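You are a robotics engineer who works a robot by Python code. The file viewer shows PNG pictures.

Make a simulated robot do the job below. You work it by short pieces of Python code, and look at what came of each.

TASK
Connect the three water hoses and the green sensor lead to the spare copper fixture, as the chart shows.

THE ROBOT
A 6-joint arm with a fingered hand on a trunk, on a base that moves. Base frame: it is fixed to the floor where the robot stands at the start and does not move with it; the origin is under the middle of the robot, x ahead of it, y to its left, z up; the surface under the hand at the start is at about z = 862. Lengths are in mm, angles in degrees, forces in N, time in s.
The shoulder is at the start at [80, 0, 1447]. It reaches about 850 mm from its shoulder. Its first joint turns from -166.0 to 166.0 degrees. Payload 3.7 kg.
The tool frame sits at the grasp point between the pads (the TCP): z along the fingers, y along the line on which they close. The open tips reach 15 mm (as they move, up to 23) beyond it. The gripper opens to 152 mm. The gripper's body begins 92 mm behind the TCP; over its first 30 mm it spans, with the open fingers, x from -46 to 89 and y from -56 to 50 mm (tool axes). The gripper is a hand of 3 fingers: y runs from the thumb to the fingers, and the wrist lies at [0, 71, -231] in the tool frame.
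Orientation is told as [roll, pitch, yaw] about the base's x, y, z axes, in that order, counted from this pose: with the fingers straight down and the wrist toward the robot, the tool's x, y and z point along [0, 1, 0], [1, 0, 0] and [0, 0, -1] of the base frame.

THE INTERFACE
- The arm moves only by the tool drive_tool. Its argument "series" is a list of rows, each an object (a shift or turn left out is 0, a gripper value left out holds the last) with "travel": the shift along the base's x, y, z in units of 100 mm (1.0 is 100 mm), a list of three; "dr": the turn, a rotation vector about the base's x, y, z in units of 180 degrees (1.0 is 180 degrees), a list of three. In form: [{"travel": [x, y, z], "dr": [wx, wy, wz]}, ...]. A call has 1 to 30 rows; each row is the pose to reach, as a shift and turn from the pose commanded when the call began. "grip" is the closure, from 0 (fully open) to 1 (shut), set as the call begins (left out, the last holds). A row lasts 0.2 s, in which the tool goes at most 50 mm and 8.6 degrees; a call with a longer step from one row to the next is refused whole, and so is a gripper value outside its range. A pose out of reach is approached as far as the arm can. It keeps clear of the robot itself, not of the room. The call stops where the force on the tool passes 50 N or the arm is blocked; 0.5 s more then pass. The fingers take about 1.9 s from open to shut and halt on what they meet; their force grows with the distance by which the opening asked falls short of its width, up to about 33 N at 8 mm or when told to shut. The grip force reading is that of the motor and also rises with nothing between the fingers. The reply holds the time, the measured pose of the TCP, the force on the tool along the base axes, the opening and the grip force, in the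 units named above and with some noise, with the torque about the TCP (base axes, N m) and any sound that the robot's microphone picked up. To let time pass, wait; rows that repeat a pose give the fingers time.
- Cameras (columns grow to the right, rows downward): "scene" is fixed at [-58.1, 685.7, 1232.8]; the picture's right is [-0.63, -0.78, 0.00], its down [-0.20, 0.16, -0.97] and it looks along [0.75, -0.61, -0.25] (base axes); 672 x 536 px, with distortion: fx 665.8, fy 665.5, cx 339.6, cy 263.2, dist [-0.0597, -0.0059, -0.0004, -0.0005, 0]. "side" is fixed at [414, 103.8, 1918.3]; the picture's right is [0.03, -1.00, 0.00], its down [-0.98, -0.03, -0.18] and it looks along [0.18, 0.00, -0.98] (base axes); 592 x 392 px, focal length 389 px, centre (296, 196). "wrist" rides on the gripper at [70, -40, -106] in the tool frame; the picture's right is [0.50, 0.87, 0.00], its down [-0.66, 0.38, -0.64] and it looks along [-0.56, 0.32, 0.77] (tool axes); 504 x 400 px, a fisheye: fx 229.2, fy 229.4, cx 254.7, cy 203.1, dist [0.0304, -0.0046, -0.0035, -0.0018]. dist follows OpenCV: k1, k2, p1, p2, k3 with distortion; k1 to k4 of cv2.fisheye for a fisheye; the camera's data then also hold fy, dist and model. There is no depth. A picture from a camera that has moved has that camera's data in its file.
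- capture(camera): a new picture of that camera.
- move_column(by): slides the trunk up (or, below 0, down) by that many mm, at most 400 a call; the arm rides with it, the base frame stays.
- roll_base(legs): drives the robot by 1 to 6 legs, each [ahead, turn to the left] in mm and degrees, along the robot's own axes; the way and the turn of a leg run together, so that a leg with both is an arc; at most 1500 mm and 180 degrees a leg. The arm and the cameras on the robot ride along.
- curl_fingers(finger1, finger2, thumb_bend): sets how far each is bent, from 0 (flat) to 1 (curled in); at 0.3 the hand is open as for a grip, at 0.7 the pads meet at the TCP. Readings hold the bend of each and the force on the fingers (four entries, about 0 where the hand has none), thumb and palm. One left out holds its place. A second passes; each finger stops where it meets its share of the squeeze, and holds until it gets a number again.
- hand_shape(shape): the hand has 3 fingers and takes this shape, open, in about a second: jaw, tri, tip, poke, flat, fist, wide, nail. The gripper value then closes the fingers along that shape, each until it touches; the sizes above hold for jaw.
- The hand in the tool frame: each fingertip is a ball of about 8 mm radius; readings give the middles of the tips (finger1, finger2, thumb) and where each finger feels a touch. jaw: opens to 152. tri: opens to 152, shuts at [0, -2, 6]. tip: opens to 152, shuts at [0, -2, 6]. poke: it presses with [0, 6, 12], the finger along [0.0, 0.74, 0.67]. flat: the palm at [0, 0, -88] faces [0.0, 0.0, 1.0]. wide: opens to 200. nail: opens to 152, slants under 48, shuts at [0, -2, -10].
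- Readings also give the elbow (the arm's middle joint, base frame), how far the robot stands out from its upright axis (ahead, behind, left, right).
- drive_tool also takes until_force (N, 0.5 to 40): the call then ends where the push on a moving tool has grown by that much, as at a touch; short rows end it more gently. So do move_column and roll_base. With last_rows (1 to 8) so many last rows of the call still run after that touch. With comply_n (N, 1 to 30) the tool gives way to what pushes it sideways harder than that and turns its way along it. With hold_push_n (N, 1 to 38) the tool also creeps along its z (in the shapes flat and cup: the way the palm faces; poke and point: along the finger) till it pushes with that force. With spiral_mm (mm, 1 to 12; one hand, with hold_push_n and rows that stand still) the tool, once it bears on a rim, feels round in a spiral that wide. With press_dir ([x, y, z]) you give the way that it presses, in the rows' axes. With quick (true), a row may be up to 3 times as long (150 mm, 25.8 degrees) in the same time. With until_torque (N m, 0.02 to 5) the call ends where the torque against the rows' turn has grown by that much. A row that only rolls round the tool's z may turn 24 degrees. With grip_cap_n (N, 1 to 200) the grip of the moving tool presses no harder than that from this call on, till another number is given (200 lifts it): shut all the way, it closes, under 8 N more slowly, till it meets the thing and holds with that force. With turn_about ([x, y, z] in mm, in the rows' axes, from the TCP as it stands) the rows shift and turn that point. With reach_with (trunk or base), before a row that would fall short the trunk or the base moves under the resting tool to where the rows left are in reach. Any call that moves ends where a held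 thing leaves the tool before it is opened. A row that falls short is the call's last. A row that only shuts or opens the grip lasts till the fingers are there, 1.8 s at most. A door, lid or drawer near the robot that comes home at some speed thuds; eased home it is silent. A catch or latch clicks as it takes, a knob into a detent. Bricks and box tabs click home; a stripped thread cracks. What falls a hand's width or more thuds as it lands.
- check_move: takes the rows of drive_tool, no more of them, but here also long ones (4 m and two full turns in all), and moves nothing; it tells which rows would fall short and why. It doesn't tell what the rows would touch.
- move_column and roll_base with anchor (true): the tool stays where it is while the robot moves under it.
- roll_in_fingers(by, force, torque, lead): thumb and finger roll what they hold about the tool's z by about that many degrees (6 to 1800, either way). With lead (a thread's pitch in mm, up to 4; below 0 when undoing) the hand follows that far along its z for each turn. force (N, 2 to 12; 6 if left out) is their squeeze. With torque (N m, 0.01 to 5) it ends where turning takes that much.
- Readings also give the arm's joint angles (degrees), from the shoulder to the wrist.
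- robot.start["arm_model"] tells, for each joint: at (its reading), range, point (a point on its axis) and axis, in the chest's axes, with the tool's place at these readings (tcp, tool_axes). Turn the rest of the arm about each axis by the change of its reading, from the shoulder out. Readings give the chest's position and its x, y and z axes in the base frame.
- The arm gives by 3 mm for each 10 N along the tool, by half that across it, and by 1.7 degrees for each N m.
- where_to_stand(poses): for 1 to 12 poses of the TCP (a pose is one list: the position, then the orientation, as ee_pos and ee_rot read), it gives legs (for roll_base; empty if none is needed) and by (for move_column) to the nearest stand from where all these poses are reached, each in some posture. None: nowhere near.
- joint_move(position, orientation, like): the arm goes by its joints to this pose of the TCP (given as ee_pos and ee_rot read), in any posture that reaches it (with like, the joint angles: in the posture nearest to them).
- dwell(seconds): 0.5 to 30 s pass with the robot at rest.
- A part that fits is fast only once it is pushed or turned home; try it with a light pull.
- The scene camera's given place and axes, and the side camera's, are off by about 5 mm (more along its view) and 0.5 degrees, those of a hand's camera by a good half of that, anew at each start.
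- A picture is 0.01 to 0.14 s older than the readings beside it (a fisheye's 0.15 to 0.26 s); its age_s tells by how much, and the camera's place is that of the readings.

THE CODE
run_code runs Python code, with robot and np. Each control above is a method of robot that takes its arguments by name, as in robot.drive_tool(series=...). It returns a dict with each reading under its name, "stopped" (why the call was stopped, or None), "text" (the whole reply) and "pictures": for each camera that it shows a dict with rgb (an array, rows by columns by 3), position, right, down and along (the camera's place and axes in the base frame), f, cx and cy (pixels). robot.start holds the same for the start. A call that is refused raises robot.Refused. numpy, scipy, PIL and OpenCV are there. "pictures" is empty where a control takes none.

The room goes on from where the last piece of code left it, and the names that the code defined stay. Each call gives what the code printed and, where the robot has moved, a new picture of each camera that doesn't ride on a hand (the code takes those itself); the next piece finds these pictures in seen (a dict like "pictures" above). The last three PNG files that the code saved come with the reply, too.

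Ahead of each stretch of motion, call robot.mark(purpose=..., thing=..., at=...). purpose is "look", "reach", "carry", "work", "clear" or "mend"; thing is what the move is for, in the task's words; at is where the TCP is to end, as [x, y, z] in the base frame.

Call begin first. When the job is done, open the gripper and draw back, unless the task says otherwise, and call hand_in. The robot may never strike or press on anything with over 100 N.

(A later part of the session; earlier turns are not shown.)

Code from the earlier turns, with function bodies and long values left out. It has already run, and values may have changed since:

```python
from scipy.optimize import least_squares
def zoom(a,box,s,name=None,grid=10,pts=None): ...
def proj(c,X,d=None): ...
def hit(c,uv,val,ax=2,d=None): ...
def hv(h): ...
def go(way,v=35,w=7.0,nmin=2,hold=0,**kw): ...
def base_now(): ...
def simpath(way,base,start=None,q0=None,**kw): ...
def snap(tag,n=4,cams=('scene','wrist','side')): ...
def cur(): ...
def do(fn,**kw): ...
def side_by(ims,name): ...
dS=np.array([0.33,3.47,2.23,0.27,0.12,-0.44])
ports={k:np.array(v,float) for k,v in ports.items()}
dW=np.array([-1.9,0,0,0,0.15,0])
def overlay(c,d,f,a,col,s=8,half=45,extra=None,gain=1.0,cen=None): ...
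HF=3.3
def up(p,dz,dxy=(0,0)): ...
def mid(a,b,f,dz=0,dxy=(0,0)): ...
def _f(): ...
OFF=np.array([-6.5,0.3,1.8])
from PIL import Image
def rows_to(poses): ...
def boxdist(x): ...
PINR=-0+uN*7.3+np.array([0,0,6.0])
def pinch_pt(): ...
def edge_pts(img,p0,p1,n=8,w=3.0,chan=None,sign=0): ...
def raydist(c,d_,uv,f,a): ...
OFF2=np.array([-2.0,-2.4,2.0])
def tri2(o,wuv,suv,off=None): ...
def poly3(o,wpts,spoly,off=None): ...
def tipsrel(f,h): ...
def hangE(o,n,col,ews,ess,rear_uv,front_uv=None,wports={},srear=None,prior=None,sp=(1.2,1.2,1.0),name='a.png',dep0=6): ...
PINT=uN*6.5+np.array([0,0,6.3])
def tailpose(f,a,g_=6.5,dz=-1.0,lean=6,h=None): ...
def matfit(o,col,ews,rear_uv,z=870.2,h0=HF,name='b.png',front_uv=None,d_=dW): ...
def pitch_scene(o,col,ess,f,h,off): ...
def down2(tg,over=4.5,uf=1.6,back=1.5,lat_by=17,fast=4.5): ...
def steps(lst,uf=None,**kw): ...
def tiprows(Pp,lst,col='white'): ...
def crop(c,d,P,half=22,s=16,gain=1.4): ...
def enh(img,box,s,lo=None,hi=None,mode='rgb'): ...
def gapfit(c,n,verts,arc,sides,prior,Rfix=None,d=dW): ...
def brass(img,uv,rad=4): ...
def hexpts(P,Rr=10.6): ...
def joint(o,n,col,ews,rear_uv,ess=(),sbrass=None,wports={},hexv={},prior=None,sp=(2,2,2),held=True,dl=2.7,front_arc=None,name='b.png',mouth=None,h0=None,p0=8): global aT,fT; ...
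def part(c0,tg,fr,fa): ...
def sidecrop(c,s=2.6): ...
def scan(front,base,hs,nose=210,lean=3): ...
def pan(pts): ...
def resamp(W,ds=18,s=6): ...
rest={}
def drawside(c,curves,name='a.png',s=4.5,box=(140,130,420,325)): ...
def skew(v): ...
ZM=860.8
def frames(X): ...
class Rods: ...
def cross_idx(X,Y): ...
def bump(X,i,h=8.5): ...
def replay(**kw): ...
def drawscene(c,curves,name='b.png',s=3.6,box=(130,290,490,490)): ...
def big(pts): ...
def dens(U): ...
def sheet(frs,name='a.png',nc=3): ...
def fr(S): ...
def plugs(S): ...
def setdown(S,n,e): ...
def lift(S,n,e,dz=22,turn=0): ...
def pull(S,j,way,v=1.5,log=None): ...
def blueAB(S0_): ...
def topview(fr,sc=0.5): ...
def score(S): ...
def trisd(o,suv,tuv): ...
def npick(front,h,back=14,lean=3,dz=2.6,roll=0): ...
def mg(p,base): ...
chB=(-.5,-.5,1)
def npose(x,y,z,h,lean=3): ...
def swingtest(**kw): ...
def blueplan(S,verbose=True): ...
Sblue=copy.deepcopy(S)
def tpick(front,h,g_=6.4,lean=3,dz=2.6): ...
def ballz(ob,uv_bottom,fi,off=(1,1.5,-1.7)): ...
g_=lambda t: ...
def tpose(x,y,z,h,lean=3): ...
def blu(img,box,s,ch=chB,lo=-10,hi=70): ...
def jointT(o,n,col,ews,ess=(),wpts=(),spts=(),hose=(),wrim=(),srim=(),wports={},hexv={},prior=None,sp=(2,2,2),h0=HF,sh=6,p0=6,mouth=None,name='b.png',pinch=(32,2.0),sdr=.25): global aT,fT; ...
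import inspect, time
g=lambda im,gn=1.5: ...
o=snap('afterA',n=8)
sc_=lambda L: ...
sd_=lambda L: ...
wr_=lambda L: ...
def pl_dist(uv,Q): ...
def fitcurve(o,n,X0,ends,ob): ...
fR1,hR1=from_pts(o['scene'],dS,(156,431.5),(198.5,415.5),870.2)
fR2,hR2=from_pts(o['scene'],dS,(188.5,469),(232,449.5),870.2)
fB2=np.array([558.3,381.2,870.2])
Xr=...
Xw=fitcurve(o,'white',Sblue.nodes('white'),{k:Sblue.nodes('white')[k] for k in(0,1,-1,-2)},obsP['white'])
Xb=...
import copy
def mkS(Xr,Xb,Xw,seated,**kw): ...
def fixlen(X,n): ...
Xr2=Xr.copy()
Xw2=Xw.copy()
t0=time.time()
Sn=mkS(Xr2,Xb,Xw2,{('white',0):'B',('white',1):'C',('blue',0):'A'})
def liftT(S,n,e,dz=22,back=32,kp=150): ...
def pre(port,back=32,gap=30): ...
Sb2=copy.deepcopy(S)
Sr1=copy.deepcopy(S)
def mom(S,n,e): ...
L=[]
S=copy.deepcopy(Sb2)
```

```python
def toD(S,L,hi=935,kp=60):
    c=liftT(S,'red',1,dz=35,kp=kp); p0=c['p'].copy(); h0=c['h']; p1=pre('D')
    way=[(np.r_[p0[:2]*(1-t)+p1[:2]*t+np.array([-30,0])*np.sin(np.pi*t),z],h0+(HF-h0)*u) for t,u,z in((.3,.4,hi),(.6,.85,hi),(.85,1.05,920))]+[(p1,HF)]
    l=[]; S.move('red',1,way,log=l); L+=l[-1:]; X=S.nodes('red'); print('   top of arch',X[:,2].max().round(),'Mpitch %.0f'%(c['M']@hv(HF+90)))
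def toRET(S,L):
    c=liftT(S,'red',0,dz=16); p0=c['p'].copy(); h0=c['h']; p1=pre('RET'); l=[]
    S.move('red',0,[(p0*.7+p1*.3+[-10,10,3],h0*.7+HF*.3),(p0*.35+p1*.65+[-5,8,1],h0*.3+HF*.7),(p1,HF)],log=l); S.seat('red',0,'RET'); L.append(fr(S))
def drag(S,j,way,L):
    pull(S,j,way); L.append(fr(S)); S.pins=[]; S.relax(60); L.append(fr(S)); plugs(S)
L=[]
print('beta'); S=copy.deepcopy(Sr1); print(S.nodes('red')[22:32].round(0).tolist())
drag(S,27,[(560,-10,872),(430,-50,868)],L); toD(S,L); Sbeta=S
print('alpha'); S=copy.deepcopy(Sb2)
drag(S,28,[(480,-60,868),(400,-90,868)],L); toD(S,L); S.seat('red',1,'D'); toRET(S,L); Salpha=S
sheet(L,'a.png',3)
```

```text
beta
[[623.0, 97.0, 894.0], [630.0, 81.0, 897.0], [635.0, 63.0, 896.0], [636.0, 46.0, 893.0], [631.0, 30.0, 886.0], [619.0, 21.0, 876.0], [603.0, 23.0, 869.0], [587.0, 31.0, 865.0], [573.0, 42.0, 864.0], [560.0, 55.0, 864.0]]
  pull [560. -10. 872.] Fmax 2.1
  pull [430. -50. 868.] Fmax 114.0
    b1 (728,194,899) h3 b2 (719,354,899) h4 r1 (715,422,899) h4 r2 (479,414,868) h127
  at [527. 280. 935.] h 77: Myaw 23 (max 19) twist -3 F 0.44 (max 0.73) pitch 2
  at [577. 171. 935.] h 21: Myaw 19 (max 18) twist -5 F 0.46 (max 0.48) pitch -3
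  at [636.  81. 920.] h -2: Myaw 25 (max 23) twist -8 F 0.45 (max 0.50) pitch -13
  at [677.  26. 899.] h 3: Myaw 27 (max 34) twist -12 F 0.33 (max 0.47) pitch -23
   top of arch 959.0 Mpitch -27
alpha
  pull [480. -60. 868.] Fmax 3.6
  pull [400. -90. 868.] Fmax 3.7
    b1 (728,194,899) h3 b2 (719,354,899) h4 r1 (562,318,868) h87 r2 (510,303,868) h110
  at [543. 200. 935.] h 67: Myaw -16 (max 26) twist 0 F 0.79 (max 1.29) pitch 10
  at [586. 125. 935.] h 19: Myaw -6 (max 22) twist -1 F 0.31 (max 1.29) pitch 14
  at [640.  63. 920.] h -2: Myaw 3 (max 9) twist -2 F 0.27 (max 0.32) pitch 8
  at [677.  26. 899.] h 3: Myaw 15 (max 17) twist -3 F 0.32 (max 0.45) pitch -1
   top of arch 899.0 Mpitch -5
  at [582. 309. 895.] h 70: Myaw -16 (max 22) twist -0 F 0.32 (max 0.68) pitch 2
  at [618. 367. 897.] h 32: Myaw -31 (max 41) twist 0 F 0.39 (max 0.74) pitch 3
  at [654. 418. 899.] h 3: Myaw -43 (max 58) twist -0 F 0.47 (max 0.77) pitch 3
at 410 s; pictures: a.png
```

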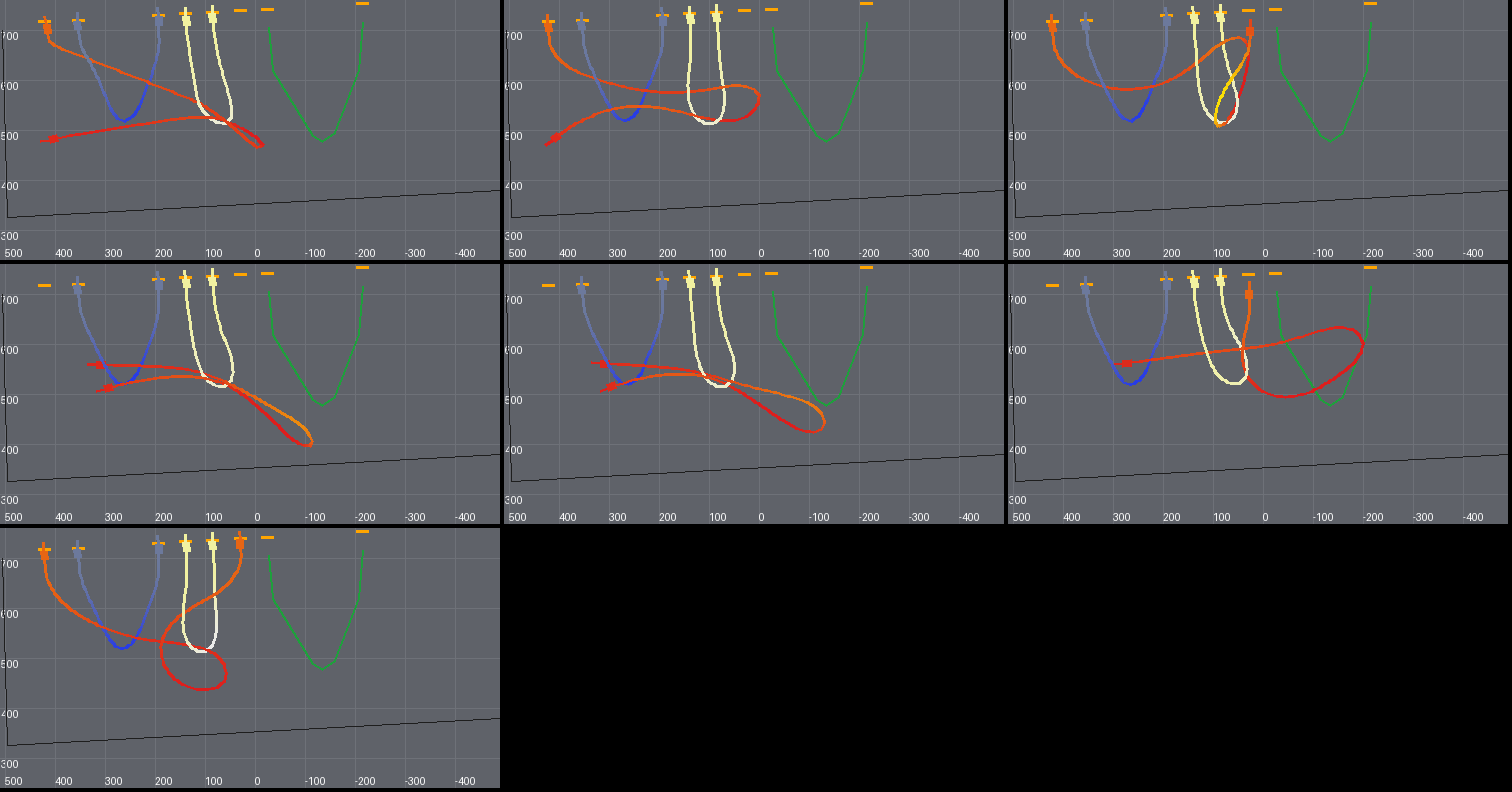

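```python
def tryD(S0_,way,L,kp=300,dz=20,tag='',**par):
    S=copy.deepcopy(S0_); 
    for k,v in par.items(): setattr(S,k,v)
    c=liftT(S,'red',1,dz=dz,kp=kp); l=[]; print(tag)
    S.move('red',1,way+[(pre('D'),HF)],log=l); S.relax(30); X=S.nodes('red'); L+= [l[len(l)//2-1],l[-2],fr(S)]
    print('   arch top %.0f Myaw %.0f Mpitch %.0f'%(X[:,2].max(),c['M'][2],c['M']@hv(HF+90)),'hairpin',X[24:30].round(0).astype(int).tolist()); return S
L=[]
Sa=tryD(Sr1,[((450,300,895),70),((440,180,900),20),((470,60,905),-30),((540,-20,910),-20),((620,-10,910),10)],L,tag='robot side')
Sb=tryD(Sr1,[((560,380,915),60),((620,290,935),0),((630,170,940),-50),((640,70,930),-40),((655,25,912),-10)],L,tag='far side')
Sc=tryD(Sr1,[((490,330,892),90),((500,250,900),90),((515,190,915),80),((540,120,935),40),((600,40,925),0)],L,tag='straight back')
sheet(L,'a.png',3)
```

```text
robot side
  at [450. 300. 895.] h 70: Myaw 7 (max 7) twist -1 F 0.33 (max 0.37) pitch 3
  at [440. 180. 900.] h 20: Myaw -12 (max 15) twist -1 F 0.34 (max 0.36) pitch 4
  at [470.  60. 905.] h -30: Myaw -7 (max 17) twist -4 F 0.61 (max 0.63) pitch 2
  at [540. -20. 910.] h -20: Myaw -4 (max 13) twist -14 F 0.16 (max 0.70) pitch -5
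  at [620. -10. 910.] h 10: Myaw -5 (max 6) twist -16 F 0.23 (max 0.23) pitch -2
  at [677.  26. 899.] h 3: Myaw 11 (max 6) twist -9 F 0.14 (max 0.23) pitch -4
   arch top 965 Myaw 11 Mpitch -41 hairpin [[661, 84, 904], [666, 67, 899], [667, 51, 891], [658, 40, 880], [643, 38, 871], [626, 41, 866]]
far side
  at [560. 380. 915.] h 60: Myaw 1 (max 2) twist -1 F 0.15 (max 0.22) pitch 4
  at [620. 290. 935.] h 0: Myaw -7 (max 12) twist -1 F 0.17 (max 0.22) pitch 4
  at [630. 170. 940.] h -50: Myaw -4 (max 11) twist -2 F 0.25 (max 0.25) pitch 3
  at [640.  70. 930.] h -40: Myaw 23 (max 24) twist -4 F 0.39 (max 0.40) pitch 1
  at [655.  25. 912.] h -10: Myaw 37 (max 46) twist -8 F 0.40 (max 0.45) pitch -2
  at [677.  26. 899.] h 3: Myaw 38 (max 44) twist -7 F 0.41 (max 0.40) pitch -3
   arch top 955 Myaw 36 Mpitch -36 hairpin [[636, 67, 898], [636, 49, 893], [632, 34, 886], [619, 26, 876], [603, 27, 869], [587, 34, 865]]
straight back
  at [490. 330. 892.] h 90: Myaw 18 (max 20) twist -1 F 0.39 (max 0.44) pitch 3
  at [500. 250. 900.] h 90: Myaw 28 (max 28) twist -2 F 0.56 (max 0.58) pitch 3
  at [515. 190. 915.] h 80: Myaw 34 (max 32) twist -3 F 0.63 (max 0.66) pitch 2
  at [540. 120. 935.] h 40: Myaw 20 (max 28) twist -4 F 0.54 (max 0.65) pitch 2
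  at [600.  40. 925.] h 0: Myaw 16 (max 16) twist -8 F 0.40 (max 0.55) pitch -2
  at [677.  26. 899.] h 3: Myaw 26 (max 22) twist -8 F 0.34 (max 0.40) pitch -4
   arch top 946 Myaw 29 Mpitch -40 hairpin [[692, 88, 906], [700, 72, 904], [705, 56, 897], [700, 42, 887], [687, 34, 878], [671, 31, 871]]
at 410 s; pictures: a.png
```

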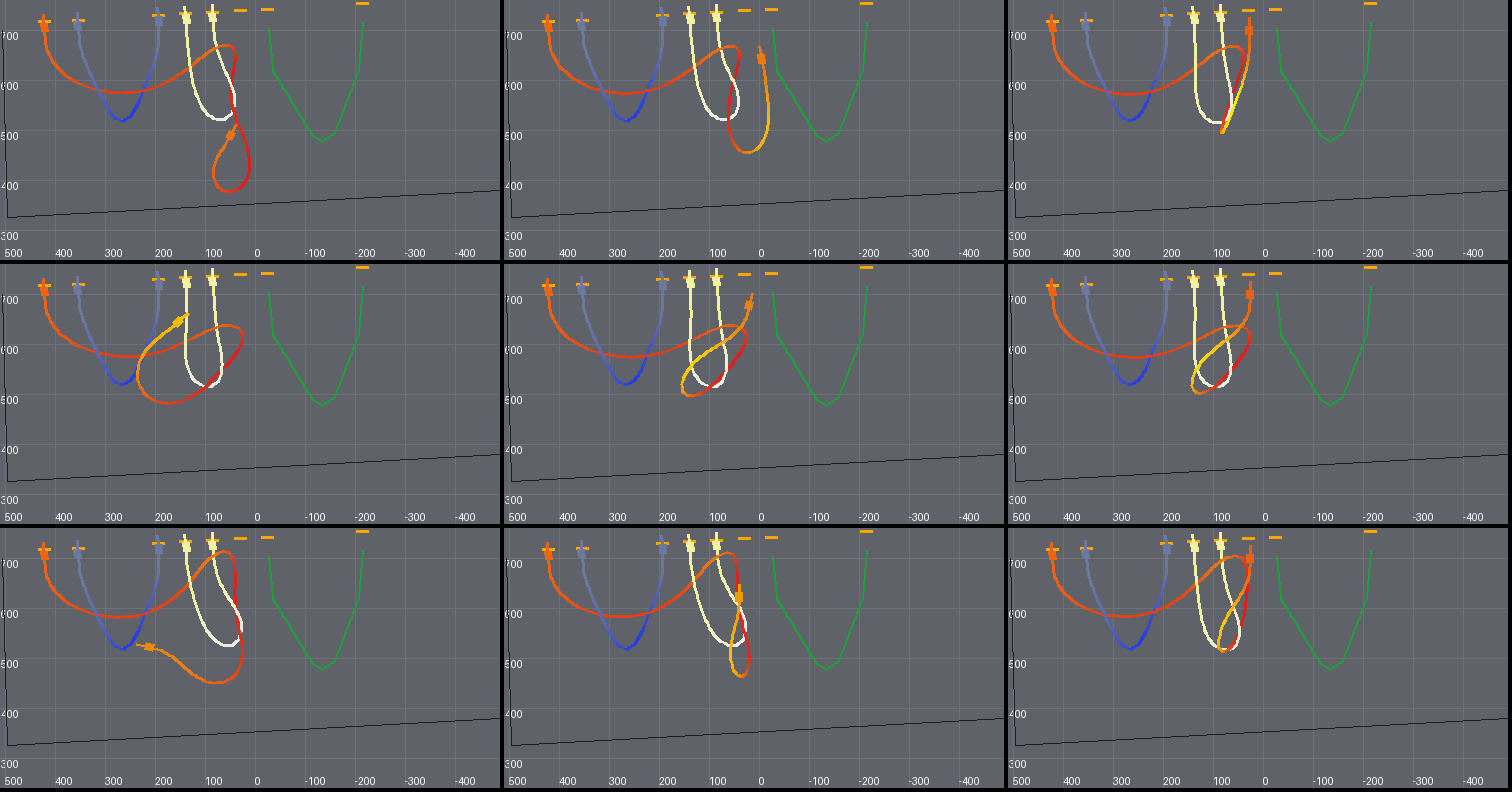

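```python
L=[]
def tryD2(S0_,L,setp=(600,5),hset=5,**par):
    S=copy.deepcopy(S0_)
    for k,v in par.items(): setattr(S,k,v)
    c=liftT(S,'red',1,dz=20,kp=300); l=[]
    S.move('red',1,[((450,300,895),70),((440,180,900),20),((470,60,905),-30),((530,-20,905),-20),((*setp,890),hset)],log=l); L.append(fr(S))
    S.move('red',1,[((*setp,ZM+8),hset)]); S.cl[('red',1)]['kr']=0; S.relax(60); L.append(fr(S)); del S.cl[('red',1)]; S.relax(80); plugs(S); L.append(fr(S))
    c=liftT(S,'red',1,dz=25,kp=300); S.move('red',1,[(pre('D'),HF)],log=l); S.relax(30); X=S.nodes('red'); L.append(fr(S))
    print('   arch top %.0f Myaw %.0f Mpitch %.0f'%(X[:,2].max(),c['M'][2],c['M']@hv(HF+90))); return S
Sd=tryD2(Sr1,L)
Sd2=tryD2(Sr1,L,mh=.6)
Se=tryD(Sr1,[((450,300,895),70),((440,180,900),20),((470,60,905),-30),((530,-50,905),-30),((610,-70,915),10),((660,-10,910),30)],L,tag='robot side, wide')
sheet(L,'a.png',4)
```

```text
at [450. 300. 895.] h 70: Myaw 7 (max 7) twist -1 F 0.33 (max 0.37) pitch 3
  at [440. 180. 900.] h 20: Myaw -12 (max 15) twist -1 F 0.34 (max 0.36) pitch 4
  at [470.  60. 905.] h -30: Myaw -7 (max 17) twist -4 F 0.61 (max 0.63) pitch 2
  at [530. -20. 905.] h -20: Myaw -4 (max 15) twist -14 F 0.19 (max 0.73) pitch -6
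  at [600.   5. 890.] h 5: Myaw -9 (max 5) twist -16 F 0.26 (max 0.19) pitch -4
    b1 (728,194,899) h3 b2 (719,354,899) h4 r1 (715,422,899) h4 r2 (632,-5,868) h13
  at [677.  26. 899.] h 3: Myaw -18 (max 18) twist 3 F 0.35 (max 0.35) pitch 2
   arch top 904 Myaw -18 Mpitch -10
  at [450. 300. 895.] h 70: Myaw 12 (max 11) twist -1 F 0.41 (max 0.44) pitch 3
  at [440. 180. 900.] h 20: Myaw -6 (max 10) twist -1 F 0.38 (max 0.44) pitch 4
  at [470.  60. 905.] h -30: Myaw 0 (max 11) twist -4 F 0.63 (max 0.65) pitch 1
  at [530. -20. 905.] h -20: Myaw -5 (max 16) twist -15 F 0.17 (max 0.69) pitch -5
  at [600.   5. 890.] h 5: Myaw -7 (max 4) twist -15 F 0.24 (max 0.21) pitch -4
    b1 (728,194,899) h3 b2 (719,354,899) h4 r1 (715,422,899) h4 r2 (634,-6,868) h16
  at [677.  26. 899.] h 3: Myaw -18 (max 19) twist 3 F 0.34 (max 0.36) pitch 2
   arch top 902 Myaw -18 Mpitch -10
robot side, wide
  at [450. 300. 895.] h 70: Myaw 7 (max 7) twist -1 F 0.33 (max 0.37) pitch 3
  at [440. 180. 900.] h 20: Myaw -12 (max 15) twist -1 F 0.34 (max 0.36) pitch 4
  at [470.  60. 905.] h -30: Myaw -7 (max 17) twist -4 F 0.61 (max 0.63) pitch 2
  at [530. -50. 905.] h -30: Myaw -18 (max 15) twist -17 F 0.37 (max 0.73) pitch -5
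  at [610. -70. 915.] h 10: Myaw 5 (max 15) twist -16 F 0.16 (max 0.39) pitch 1
  at [660. -10. 910.] h 30: Myaw 5 (max 8) twist -13 F 0.15 (max 0.17) pitch 0
  at [677.  26. 899.] h 3: Myaw 1 (max 19) twist -8 F 0.11 (max 0.19) pitch -3
   arch top 963 Myaw 4 Mpitch -39 hairpin [[662, 83, 904], [667, 67, 899], [667, 51, 891], [658, 40, 880], [643, 39, 871], [626, 42, 866]]
at 410 s; pictures: none, as the robot has not moved
```

```python
sheet(L[:4]+L[8:10],'a.png',3)
```

```text
at 410 s; pictures: a.png
```

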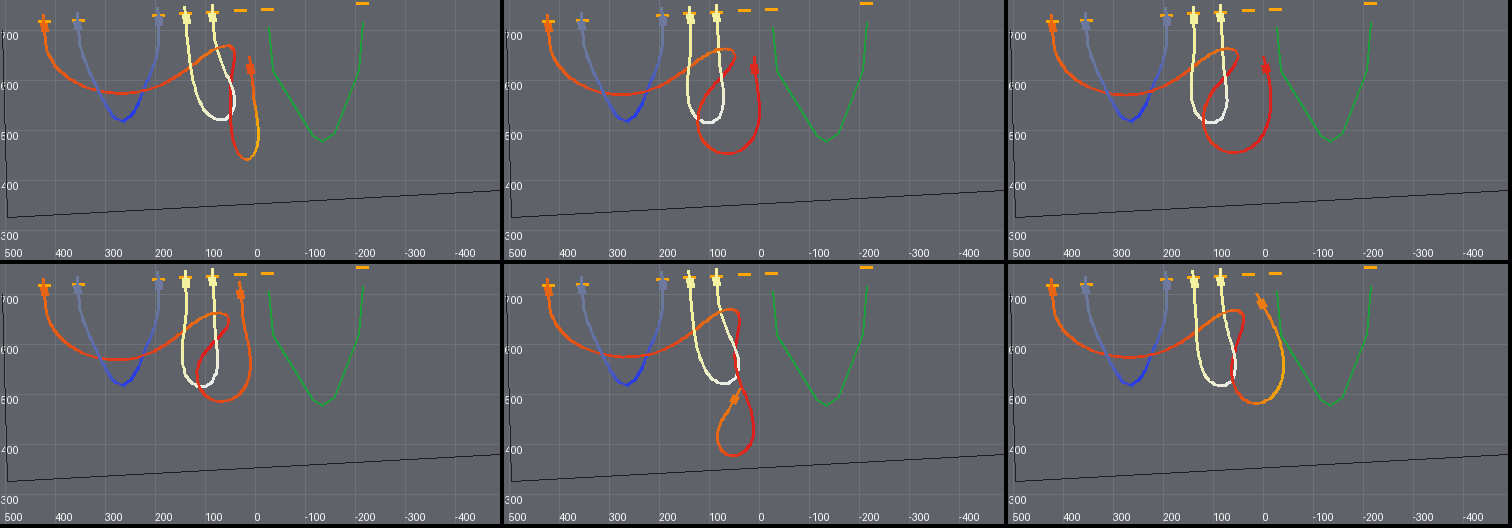

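```python
print(OFF,OFF2,PINT,PINR)
bs=base_now(); print(bs)
tg=tpick(fB2+OFF2,79,g_=6.2); hov=(tg[0]+[0,0,26]-8*hv(79),tg[1])
print(tg[0],hov[0])
w1=[hov]
ms,q=simpath(w1,bs); print(ms,q.round(0))
pS=pre('SUP')+OFF2
w2=[tg,up(tg,22),tpose(580,348,900,58),tpose(620,348,902,27),tpose(*(pS+[0,0,0.6]),HF),tpose(*(pS+hv(HF)*36+[0,0,3]),HF,0)]
ms,q2=simpath(w2,bs,start=hov,q0=q); print(ms,q2.round(0))
for dz in (0,-40,-80,-120):
    b2=copy.deepcopy(bs)
    try:
        b2=list(b2); b2[-1]=b2[-1]+dz
    except Exception as e: print(e)
    pR=pre('RET')+OFF2
    print(dz,[mg(p,b2) for p in (tg,tpose(*(pS+hv(HF)*36),HF,0),tpick(fR1+OFF2,93),tpose(*pR,HF,3),tpose(*(pR+hv(HF)*36),HF,0),tpick(fR2+OFF2,96))])
```

```text
[-6.5  0.3  1.8] [-2.  -2.4  2. ] [-5.6 -3.3  6.3] [-6.3 -3.7  6. ]
(212.6, -0.7, np.float64(34.381340228618726), 1432.7)
[548.9 341.  880.8] [547.4 333.1 906.8]
[12, 14, 17, 20, 23, 27, 30, 33, 36, 32, 29, 26] [ -17.    5.  102.  -21.  -70. -146.]
[29, 27, 33, 39, 38, 35, 32, 28, 25, 23, 20, 18, 17, 18, 24] [-10.  45.  37. -39. -91. -76.]
0 ['29(5)', '25(4)', '13(5)', 'far', 'far', '22(5)']
-40 ['26(5)', '16(4)', '11(5)', '16(4)', 'far', '19(5)']
-80 ['23(5)', '9(4)', '9(5)', '8(4)', 'far', '17(5)']
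-120 ['20(5)', '3(4)', '8(5)', '2(4)', '10(4)', '14(5)']
at 410 s; pictures: none, as the robot has not moved
```

```python
robot.mark(purpose='reach',thing='second plug of the blue hose',at=hov[0].round(0).tolist())
c0=cur()
r=go([mid(c0,hov,.6,dz=16),hov],v=35,w=7.5)
o=snap('b2_hov',n=6)
side_by([zoom(g(o['wrist']['rgb'],1.3),(170,110,310,240),7,grid=10),zoom(g(o['scene']['rgb'],1.3),(170,370,270,450),8,grid=10)],'a.png')
```

```text
stopped: None | time=412.6 ee_pos=[548.6, 333.0, 908.3] ee_rot=[-2.4, 1.5, -161.6] contact_force=[-0.5, 0.4, -0.2] moment=[0.01, 0.03, -0.02] bend=[0.01, 0.63, 0.63] finger forces=[0.1, 0.0, 0.1, 0.1, 0.0, 0.0] fingertips=[[98.9, 57.8, -12.4], [-19.4, 11.0, 5.3], [-0.1, -22.1, 6.6]] joint angles=[-17.4, 4.6, 0.0, 101.7, -21.1, -70.3, -145.1] robot x, y, heading=[216.8, 0.7, 34.7] chest position=[212.9, -0.9, 1432.7]
  >> joints allow a turn about the tool's z of: [80.0, -20.0]
  tcp [550.  330.6 908.1] [  -2.5    1.4 -161.2]
at 413 s; pictures: scene, side, a.png
```

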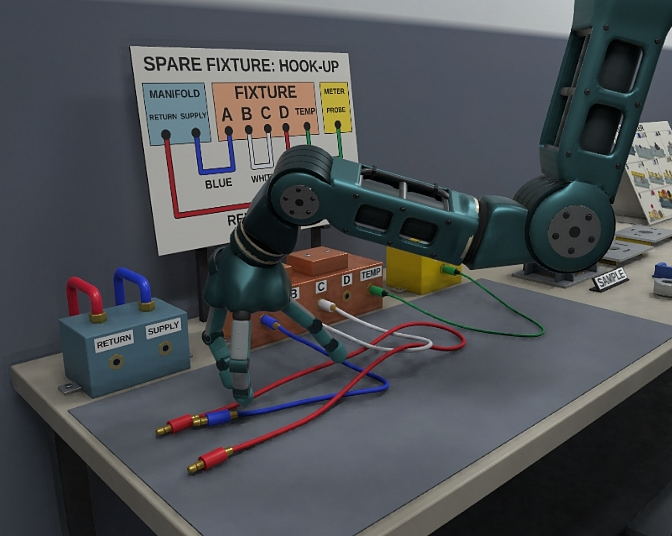

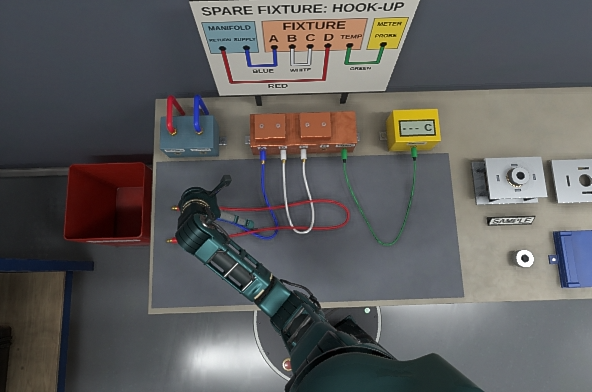

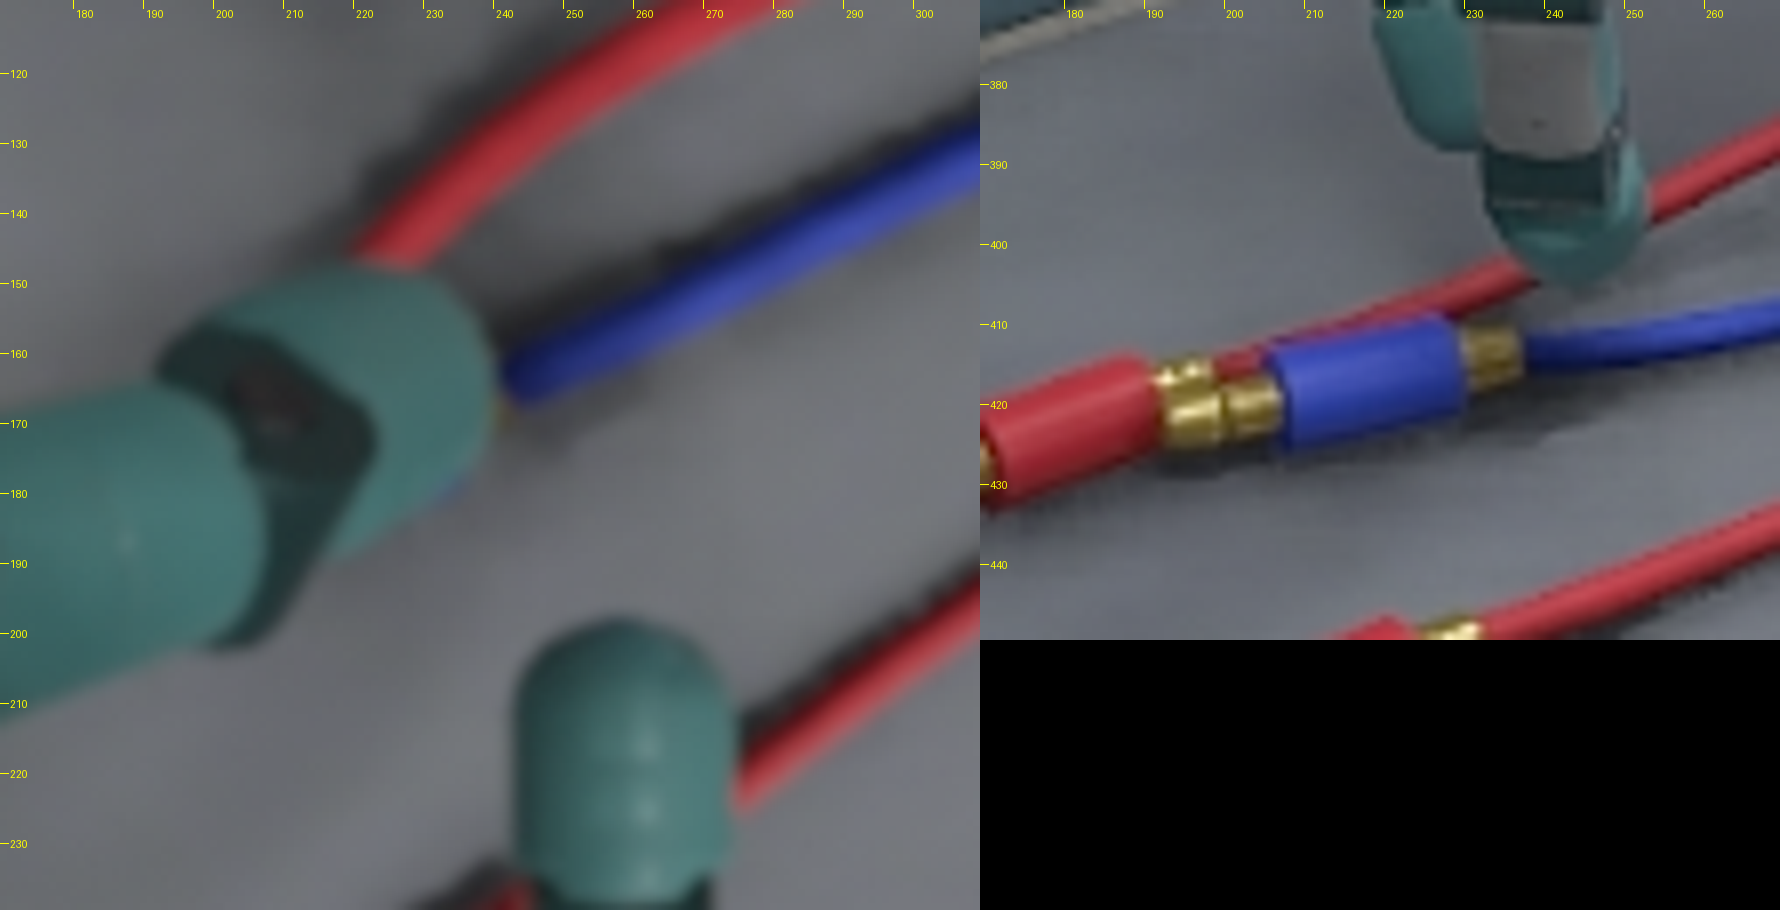

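```python
c=o['wrist']
fe=hit(c,(241.5,165.3),870.2,d=dW); print('ferrule end wrist',fe.round(1),'scene',hit(o['scene'],(237,413.3),868.6,d=dS).round(1), 'pred',(fB2-35.5*hv(79)).round(1))
for uv in [(246,162.5),(260,156.5),(280,147),(300,137.5)]: print('blue',hit(c,uv,869,d=dW).round(1))
for uv in [(225,145),(235,135),(250,124),(270,112)]: print('red',hit(c,uv,872,d=dW).round(1))
s_=o['scene']['rgb']
e1=edge_pts(s_,(209,412.2),(225,408.8),6,2,chB); e2=edge_pts(s_,(210,424.8),(227,421.2),6,2,chB); print(e1.round(1),e2.round(1))
def res(q):
    f=np.array([q[0],q[1],868.3]); a=hv(q[2])
    R=[[(raydist(o['scene'],dS,u,f,a)-7.5-q[3])/.3 for u in np.r_[e1,e2]],(proj(o['scene'],f+16*a,dS)[0]-[193.3,421.8])/.8,(proj(o['scene'],f-35.5*a,dS)[0]-[236.6,413.3])/.8,[q[3]/.3]]
    return np.concatenate(R)
s=least_squares(res,[558,381,79,0]); print(s.x.round(1),np.std(s.fun))
P_,R_=cur(); tp=np.array(o['r']['fingertips']); print([(P_+R_@t).round(1) for t in tp])
# fingertips in the scene for the offset
print(proj(o['scene'],np.array([P_+R_@t-OFF2 for t in tp]),dS).round(1))
Image.fromarray(c['rgb']).resize((1008,800),Image.BICUBIC).save('b.png')
```

```text
ferrule end wrist [554.8 345.8 870.2] scene [552.1 345.9 868.6] pred [551.5 346.4 870.2]
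blue [553.9 342.2 869. ]
blue [551.1 331.1 869. ]
blue [548.  315.3 869. ]
blue [545.2 300.  869. ]
red [575.  342.2 872. ]
red [575.8 331.6 872. ]
red [575.1 318.7 872. ]
red [573.  303.6 872. ]
[[209.1 412.5]
 [212.3 412. ]
 [215.5 411.3]
 [218.7 410.5]
 [221.9 409.9]
 [225.1 409.1]] [[210.1 425.1]
 [213.4 424.3]
 [216.8 423.5]
 [220.2 422.8]
 [223.6 422.1]
 [227.  421.3]]
[561.6 379.5  76.7  -0.6] 0.5698962795096197
[array([527.1, 217.9, 914.8]), array([533.4, 345.7, 903.3]), array([571. , 338.1, 902. ])]
[[335.2 355.9]
 [241.6 392.8]
 [230.5 380.8]]
at 413 s; pictures: b.png
```

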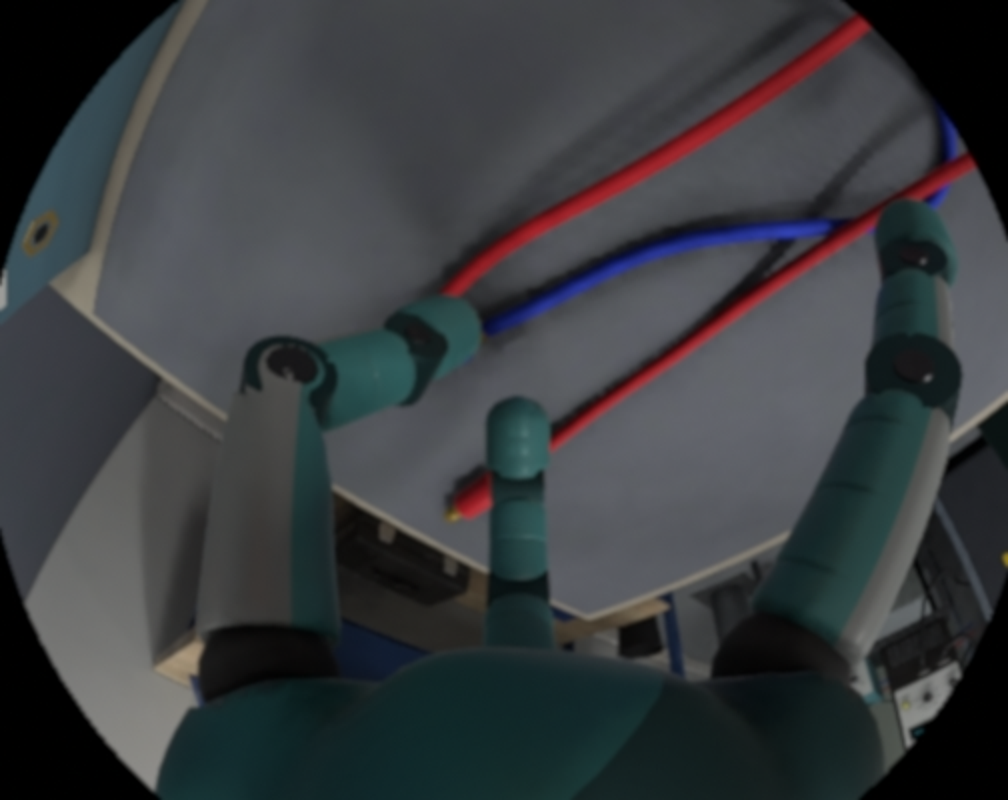

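```python
print(tri2(o,(241.5,165.3),(236.6,413.3)))
hB=77.5; fB=np.array([554.2,345.3,870.2])+35.5*hv(hB)
tg=tpick(fB,hB,g_=6.2); print(tg[0].round(1))
robot.mark(purpose='reach',thing='ferrule of the second blue plug',at=tg[0].round(0).tolist())
r=do('curl_fingers',finger2=0.645,thumb_bend=0.66)
lf=hv(hB+90)
w_=[(tg[0]-10*hv(hB)+1.0*lf+[0,0,17],tg[1]),(tg[0]-10*hv(hB)+1.5*lf+[0,0,9],tg[1]),(tg[0]-8*hv(hB)+1.5*lf+[0,0,5],tg[1])]
r=do('drive_tool',series=rows_to([mid(cur(),w_[0],.5)]+w_),until_force=2)
o=snap('b2_low',n=6)
side_by([zoom(g(o['wrist']['rgb'],1.3),(190,130,310,240),8,grid=10),zoom(g(o['scene']['rgb'],1.3),(190,375,280,445),9,grid=10)],'a.png')
print(hit(o['wrist'],(241.5,165.3),870.2,d=dW), proj(o['wrist'],np.array([fB-35.5*hv(hB),fB-60*hv(hB)]),dW))
```

```text
(array([553.6, 344.3, 869.7]), np.float64(3.9936294429731976))
[553.5 342.4 878.8]
stopped: None | time=413.5 ee_pos=[548.3, 332.9, 908.1] ee_rot=[-2.4, 1.5, -161.7] contact_force=[-0.3, -0.3, -0.4] mean force=[-0.05, 0.1, 0.11] moment=[-0.02, -0.03, 0.01] bend=[0.01, 0.64, 0.66] finger forces=[0.1, 0.1, 0.0, 0.0, 0.0, 0.0] fingertips=[[98.9, 57.8, -12.4], [-16.4, 10.7, 6.0], [-0.8, -15.0, 6.3]] joint angles=[-17.4, 4.6, 0.0, 101.8, -21.1, -70.3, -144.9] robot x, y, heading=[216.8, 0.7, 34.7] chest position=[212.9, -0.7, 1432.7]
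  tcp [549.8 330.7 907.8] [  -2.5    1.4 -161.3]
stopped: None | time=415.0 ee_pos=[548.8, 336.2, 882.3] ee_rot=[-2.4, 1.5, -162.5] contact_force=[-0.5, 0.5, 0.2] moment=[0.06, -0.01, 0.0] bend=[0.01, 0.64, 0.66] finger forces=[0.0, 0.0, 0.0, 0.1, 0.1, 0.1] fingertips=[[98.9, 57.8, -12.4], [-16.4, 10.7, 6.0], [-0.8, -15.0, 6.3]] joint angles=[-18.3, 4.9, 0.0, 96.0, -22.9, -65.7, -141.2] robot x, y, heading=[216.8, 0.7, 34.7] chest position=[213.0, -0.7, 1432.7]
  >> joints allow a turn about the tool's z of: [90.0, -20.0]
  tcp [548.5 334.2 883. ] [  -2.5    1.4 -162.1]
[563.1 336.6 870.2] [[241.5 181.9]
 [275.9 166.4]]
at 415 s; pictures: scene, side, a.png
```

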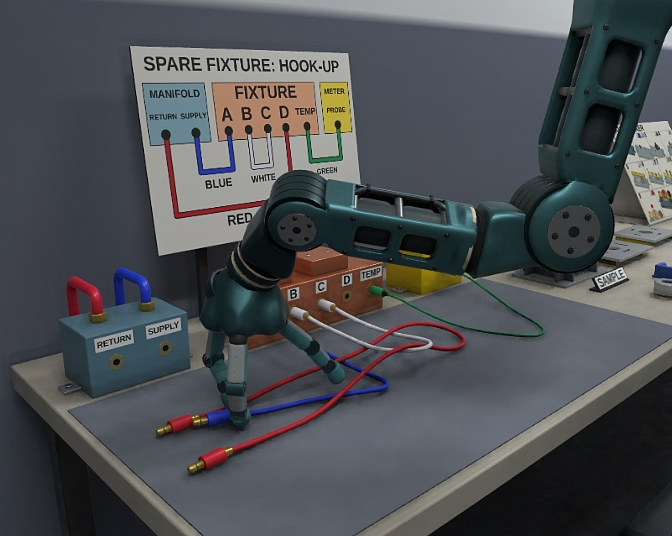

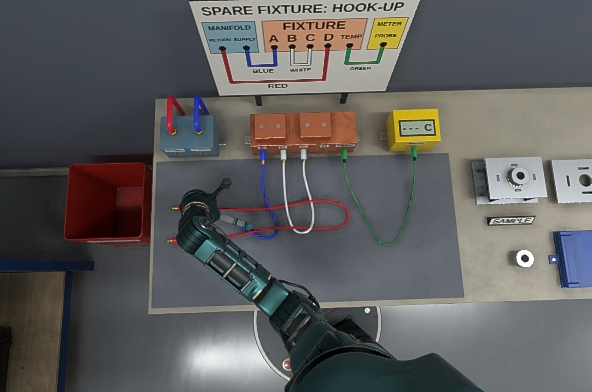

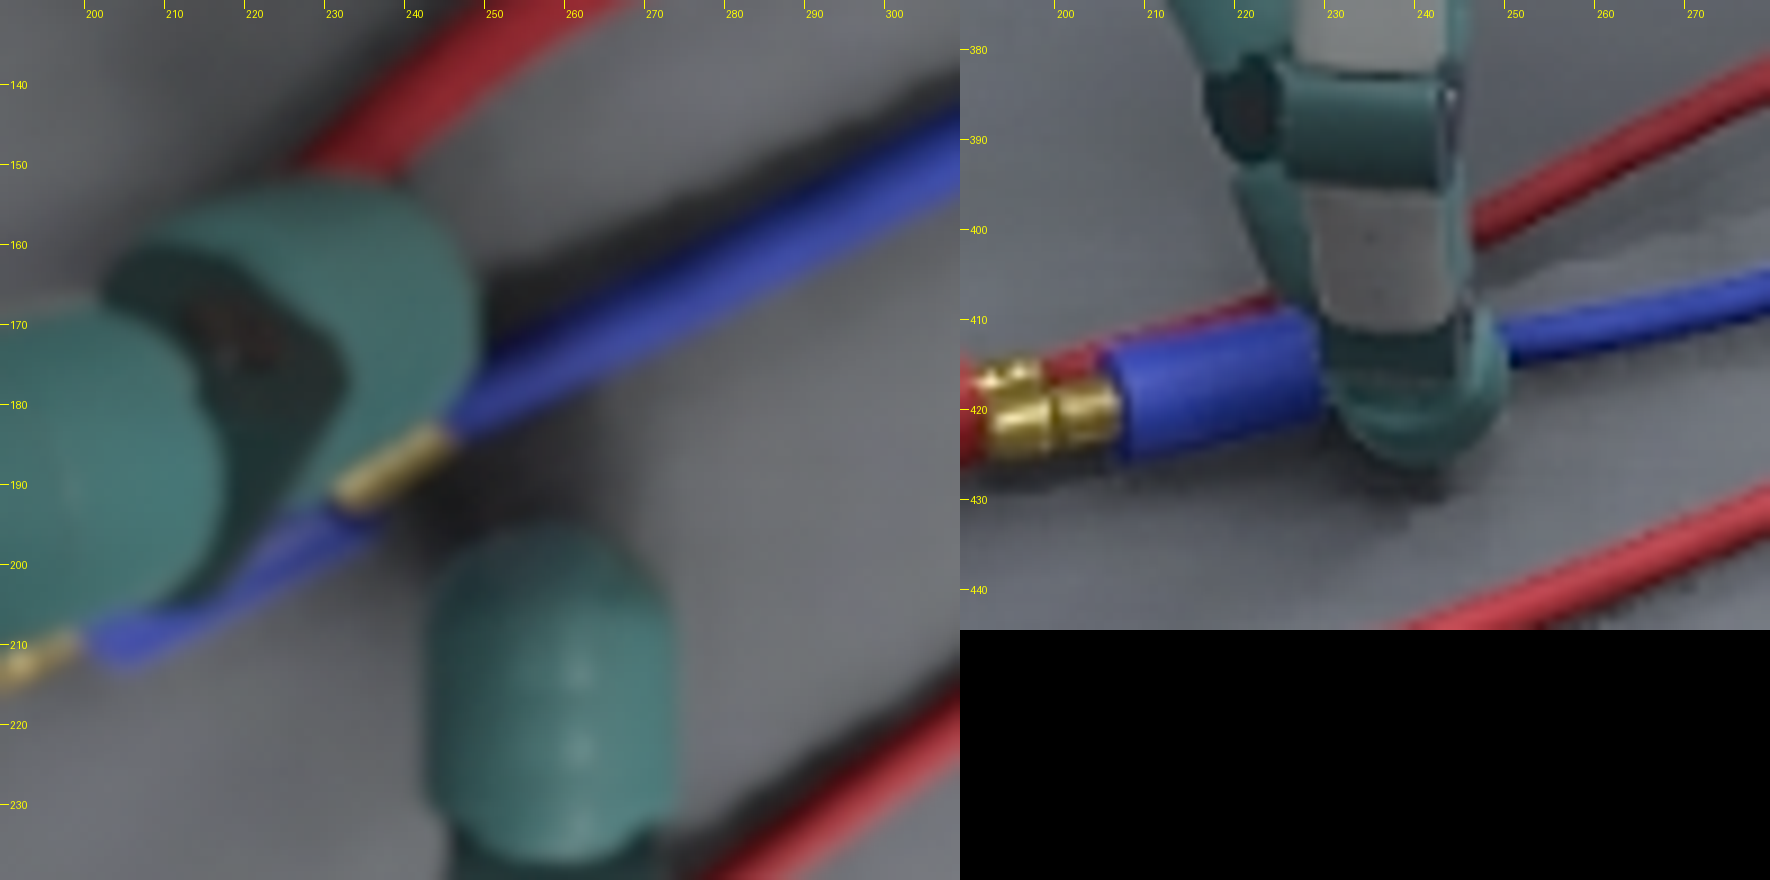

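```python
c=o['wrist']; w=c['rgb']
ew=edge_pts(w,(212,210),(233,198.3),7,2.5,chB); print(ew.round(1))
eh1=edge_pts(w,(255,181.5),(275,171.5),4,2.5,chB); eh2=edge_pts(w,(255,172),(275,162),4,2.5,chB); print(eh1.round(1),eh2.round(1))
def rimres_(cam,d,cen,a,r_,u):
    tt=np.linspace(0,2*np.pi,721); l=np.cross([0,0,1.],a); l/=np.linalg.norm(l); w_=np.cross(a,l); cir=proj(cam,cen+r_*(np.cos(tt)[:,None]*l+np.sin(tt)[:,None]*w_),d); cc=proj(cam,cen,d)[0]
    k=np.argmin(np.linalg.norm(cir-u,axis=1)); tg_=cir[(k+1)%720]-cir[k-1 if k else 719]; nr=np.array([-tg_[1],tg_[0]]); nr/=np.linalg.norm(nr); nr*=np.sign(nr@(cir[k]-cc)); return (u-cir[k])@nr
def matfit2(c,ew,rims,pts,f0,h0,z=870.2,col='blue',extra_e=(),sh=3):
    def res(q):
        f=np.array([q[0],q[1],z]); a=hv(q[2])
        R=[[(raydist(c,dW,u,f,a)-7.5)/.25 for u in ew],[(q[2]-h0)/sh]]
        for s_,r_,uv,sg in rims: R.append([rimres_(c,dW,f-a*s_,a,r_,np.array(uv))/sg])
        for s_,uv,sg in pts: R.append((proj(c,f-a*s_,dW)[0]-np.array(uv))/sg)
        return np.concatenate(R)
    s=least_squares(res,np.r_[f0[:2],h0],diff_step=1e-4); f=np.array([*s.x[:2],z]); h=s.x[2]; print('front',f.round(1),'heading %.1f rms %.2f'%(h,np.std(s.fun)))
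    side_by([overlay(c,dW,f,hv(h),col,s=9,half=45,gain=1.3,extra=[(f-hv(h)*35.5,4.2,'cyan')])],'b.png'); return f,h
f,h=matfit2(c,ew,[(0,7.5,(200.5,210),.7),(25.5,7.5,(237.5,194.3),.7),(35.5,4.2,(246.6,184),.7)],[],fB,hB); print(fB)
```

```text
[[212.1 210.2]
 [215.8 208.6]
 [219.4 206.8]
 [222.8 204.6]
 [226.2 202.6]
 [229.8 200.8]
 [233.4 198.9]]
[[254.9 181.3]
 [261.6 178. ]
 [268.3 174.8]
 [275.  171.6]] [[255.6 173.1]
 [261.4 168.1]
 [268.2 165.1]
 [275.3 162.5]]
front [559.1 379.2 870.2] heading 82.3 rms 0.63
[561.9 380.  870.2]
at 415 s; pictures: b.png
```

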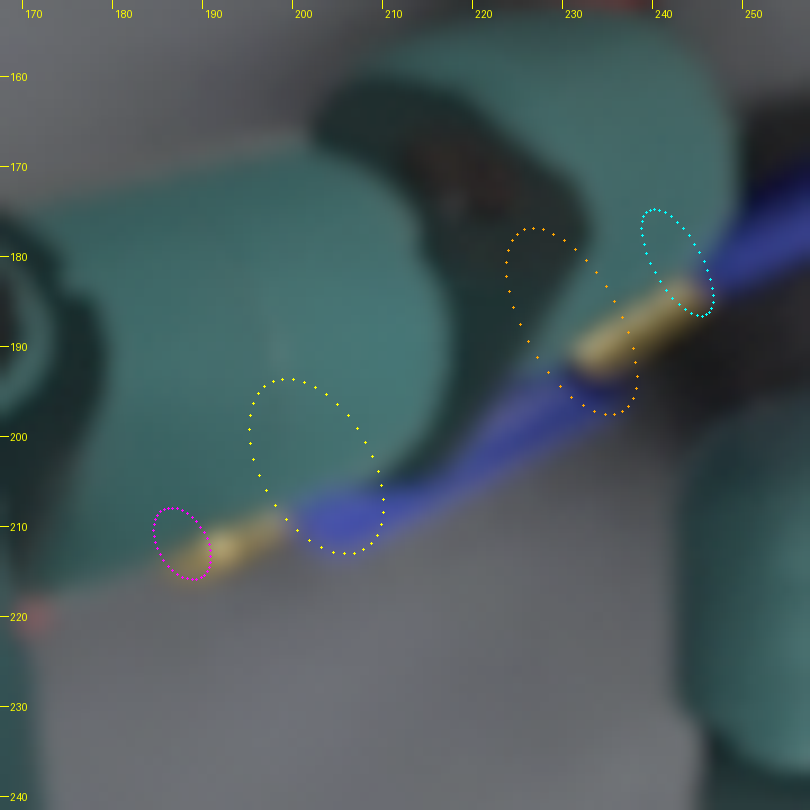

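```python
fB,hB=np.array([559.3,379.2,870.2]),81.7
tg=tpick(fB,hB,g_=6.4); print(tg[0].round(1),cur()[0].round(1))
c0=cur(); P0=c0[0]
rows=rows_to([mid(c0,up(tg,2.6),.5),up(tg,2.4,dxy=-0.8*hv(hB)[:2])]+[up(tg,z,dxy=-0.6*hv(hB)[:2]) for z in np.arange(1.3,-4.6,-.9)]+[up(tg,-4.1+1.1,dxy=-0.6*hv(hB)[:2])])
r=do('drive_tool',series=rows,until_force=1.6,last_rows=1)
o=snap('b2_down',n=6)
side_by([zoom(g(o['wrist']['rgb'],1.3),(190,130,310,240),8,grid=10),zoom(g(o['scene']['rgb'],1.3),(190,375,280,445),9,grid=10)],'a.png')
```

```text
[553.7 340.9 878.8] [548.5 334.2 883. ]
stopped: None | time=417.4 ee_pos=[555.0, 343.3, 880.2] ee_rot=[-2.6, 1.9, -159.0] contact_force=[0.7, -0.5, 0.9] moment=[-0.01, -0.04, 0.03] bend=[0.01, 0.64, 0.66] finger forces=[0.0, 0.0, 0.0, 0.0, 0.0, 0.0] fingertips=[[98.9, 57.8, -12.4], [-16.4, 10.7, 6.0], [0.4, -14.7, 6.2]] joint angles=[-17.3, 5.6, 0.0, 94.3, -20.4, -62.9, -145.2] robot x, y, heading=[216.8, 0.7, 34.7] chest position=[213.0, -0.7, 1432.6]
  >> joints allow a turn about the tool's z of: [100.0, -20.0]
  >> a touch in row 7; it went on from row 10
  tcp [554.8 340.4 879.1] [  -2.7    1.8 -158.4]
at 417 s; pictures: scene, side, a.png
```

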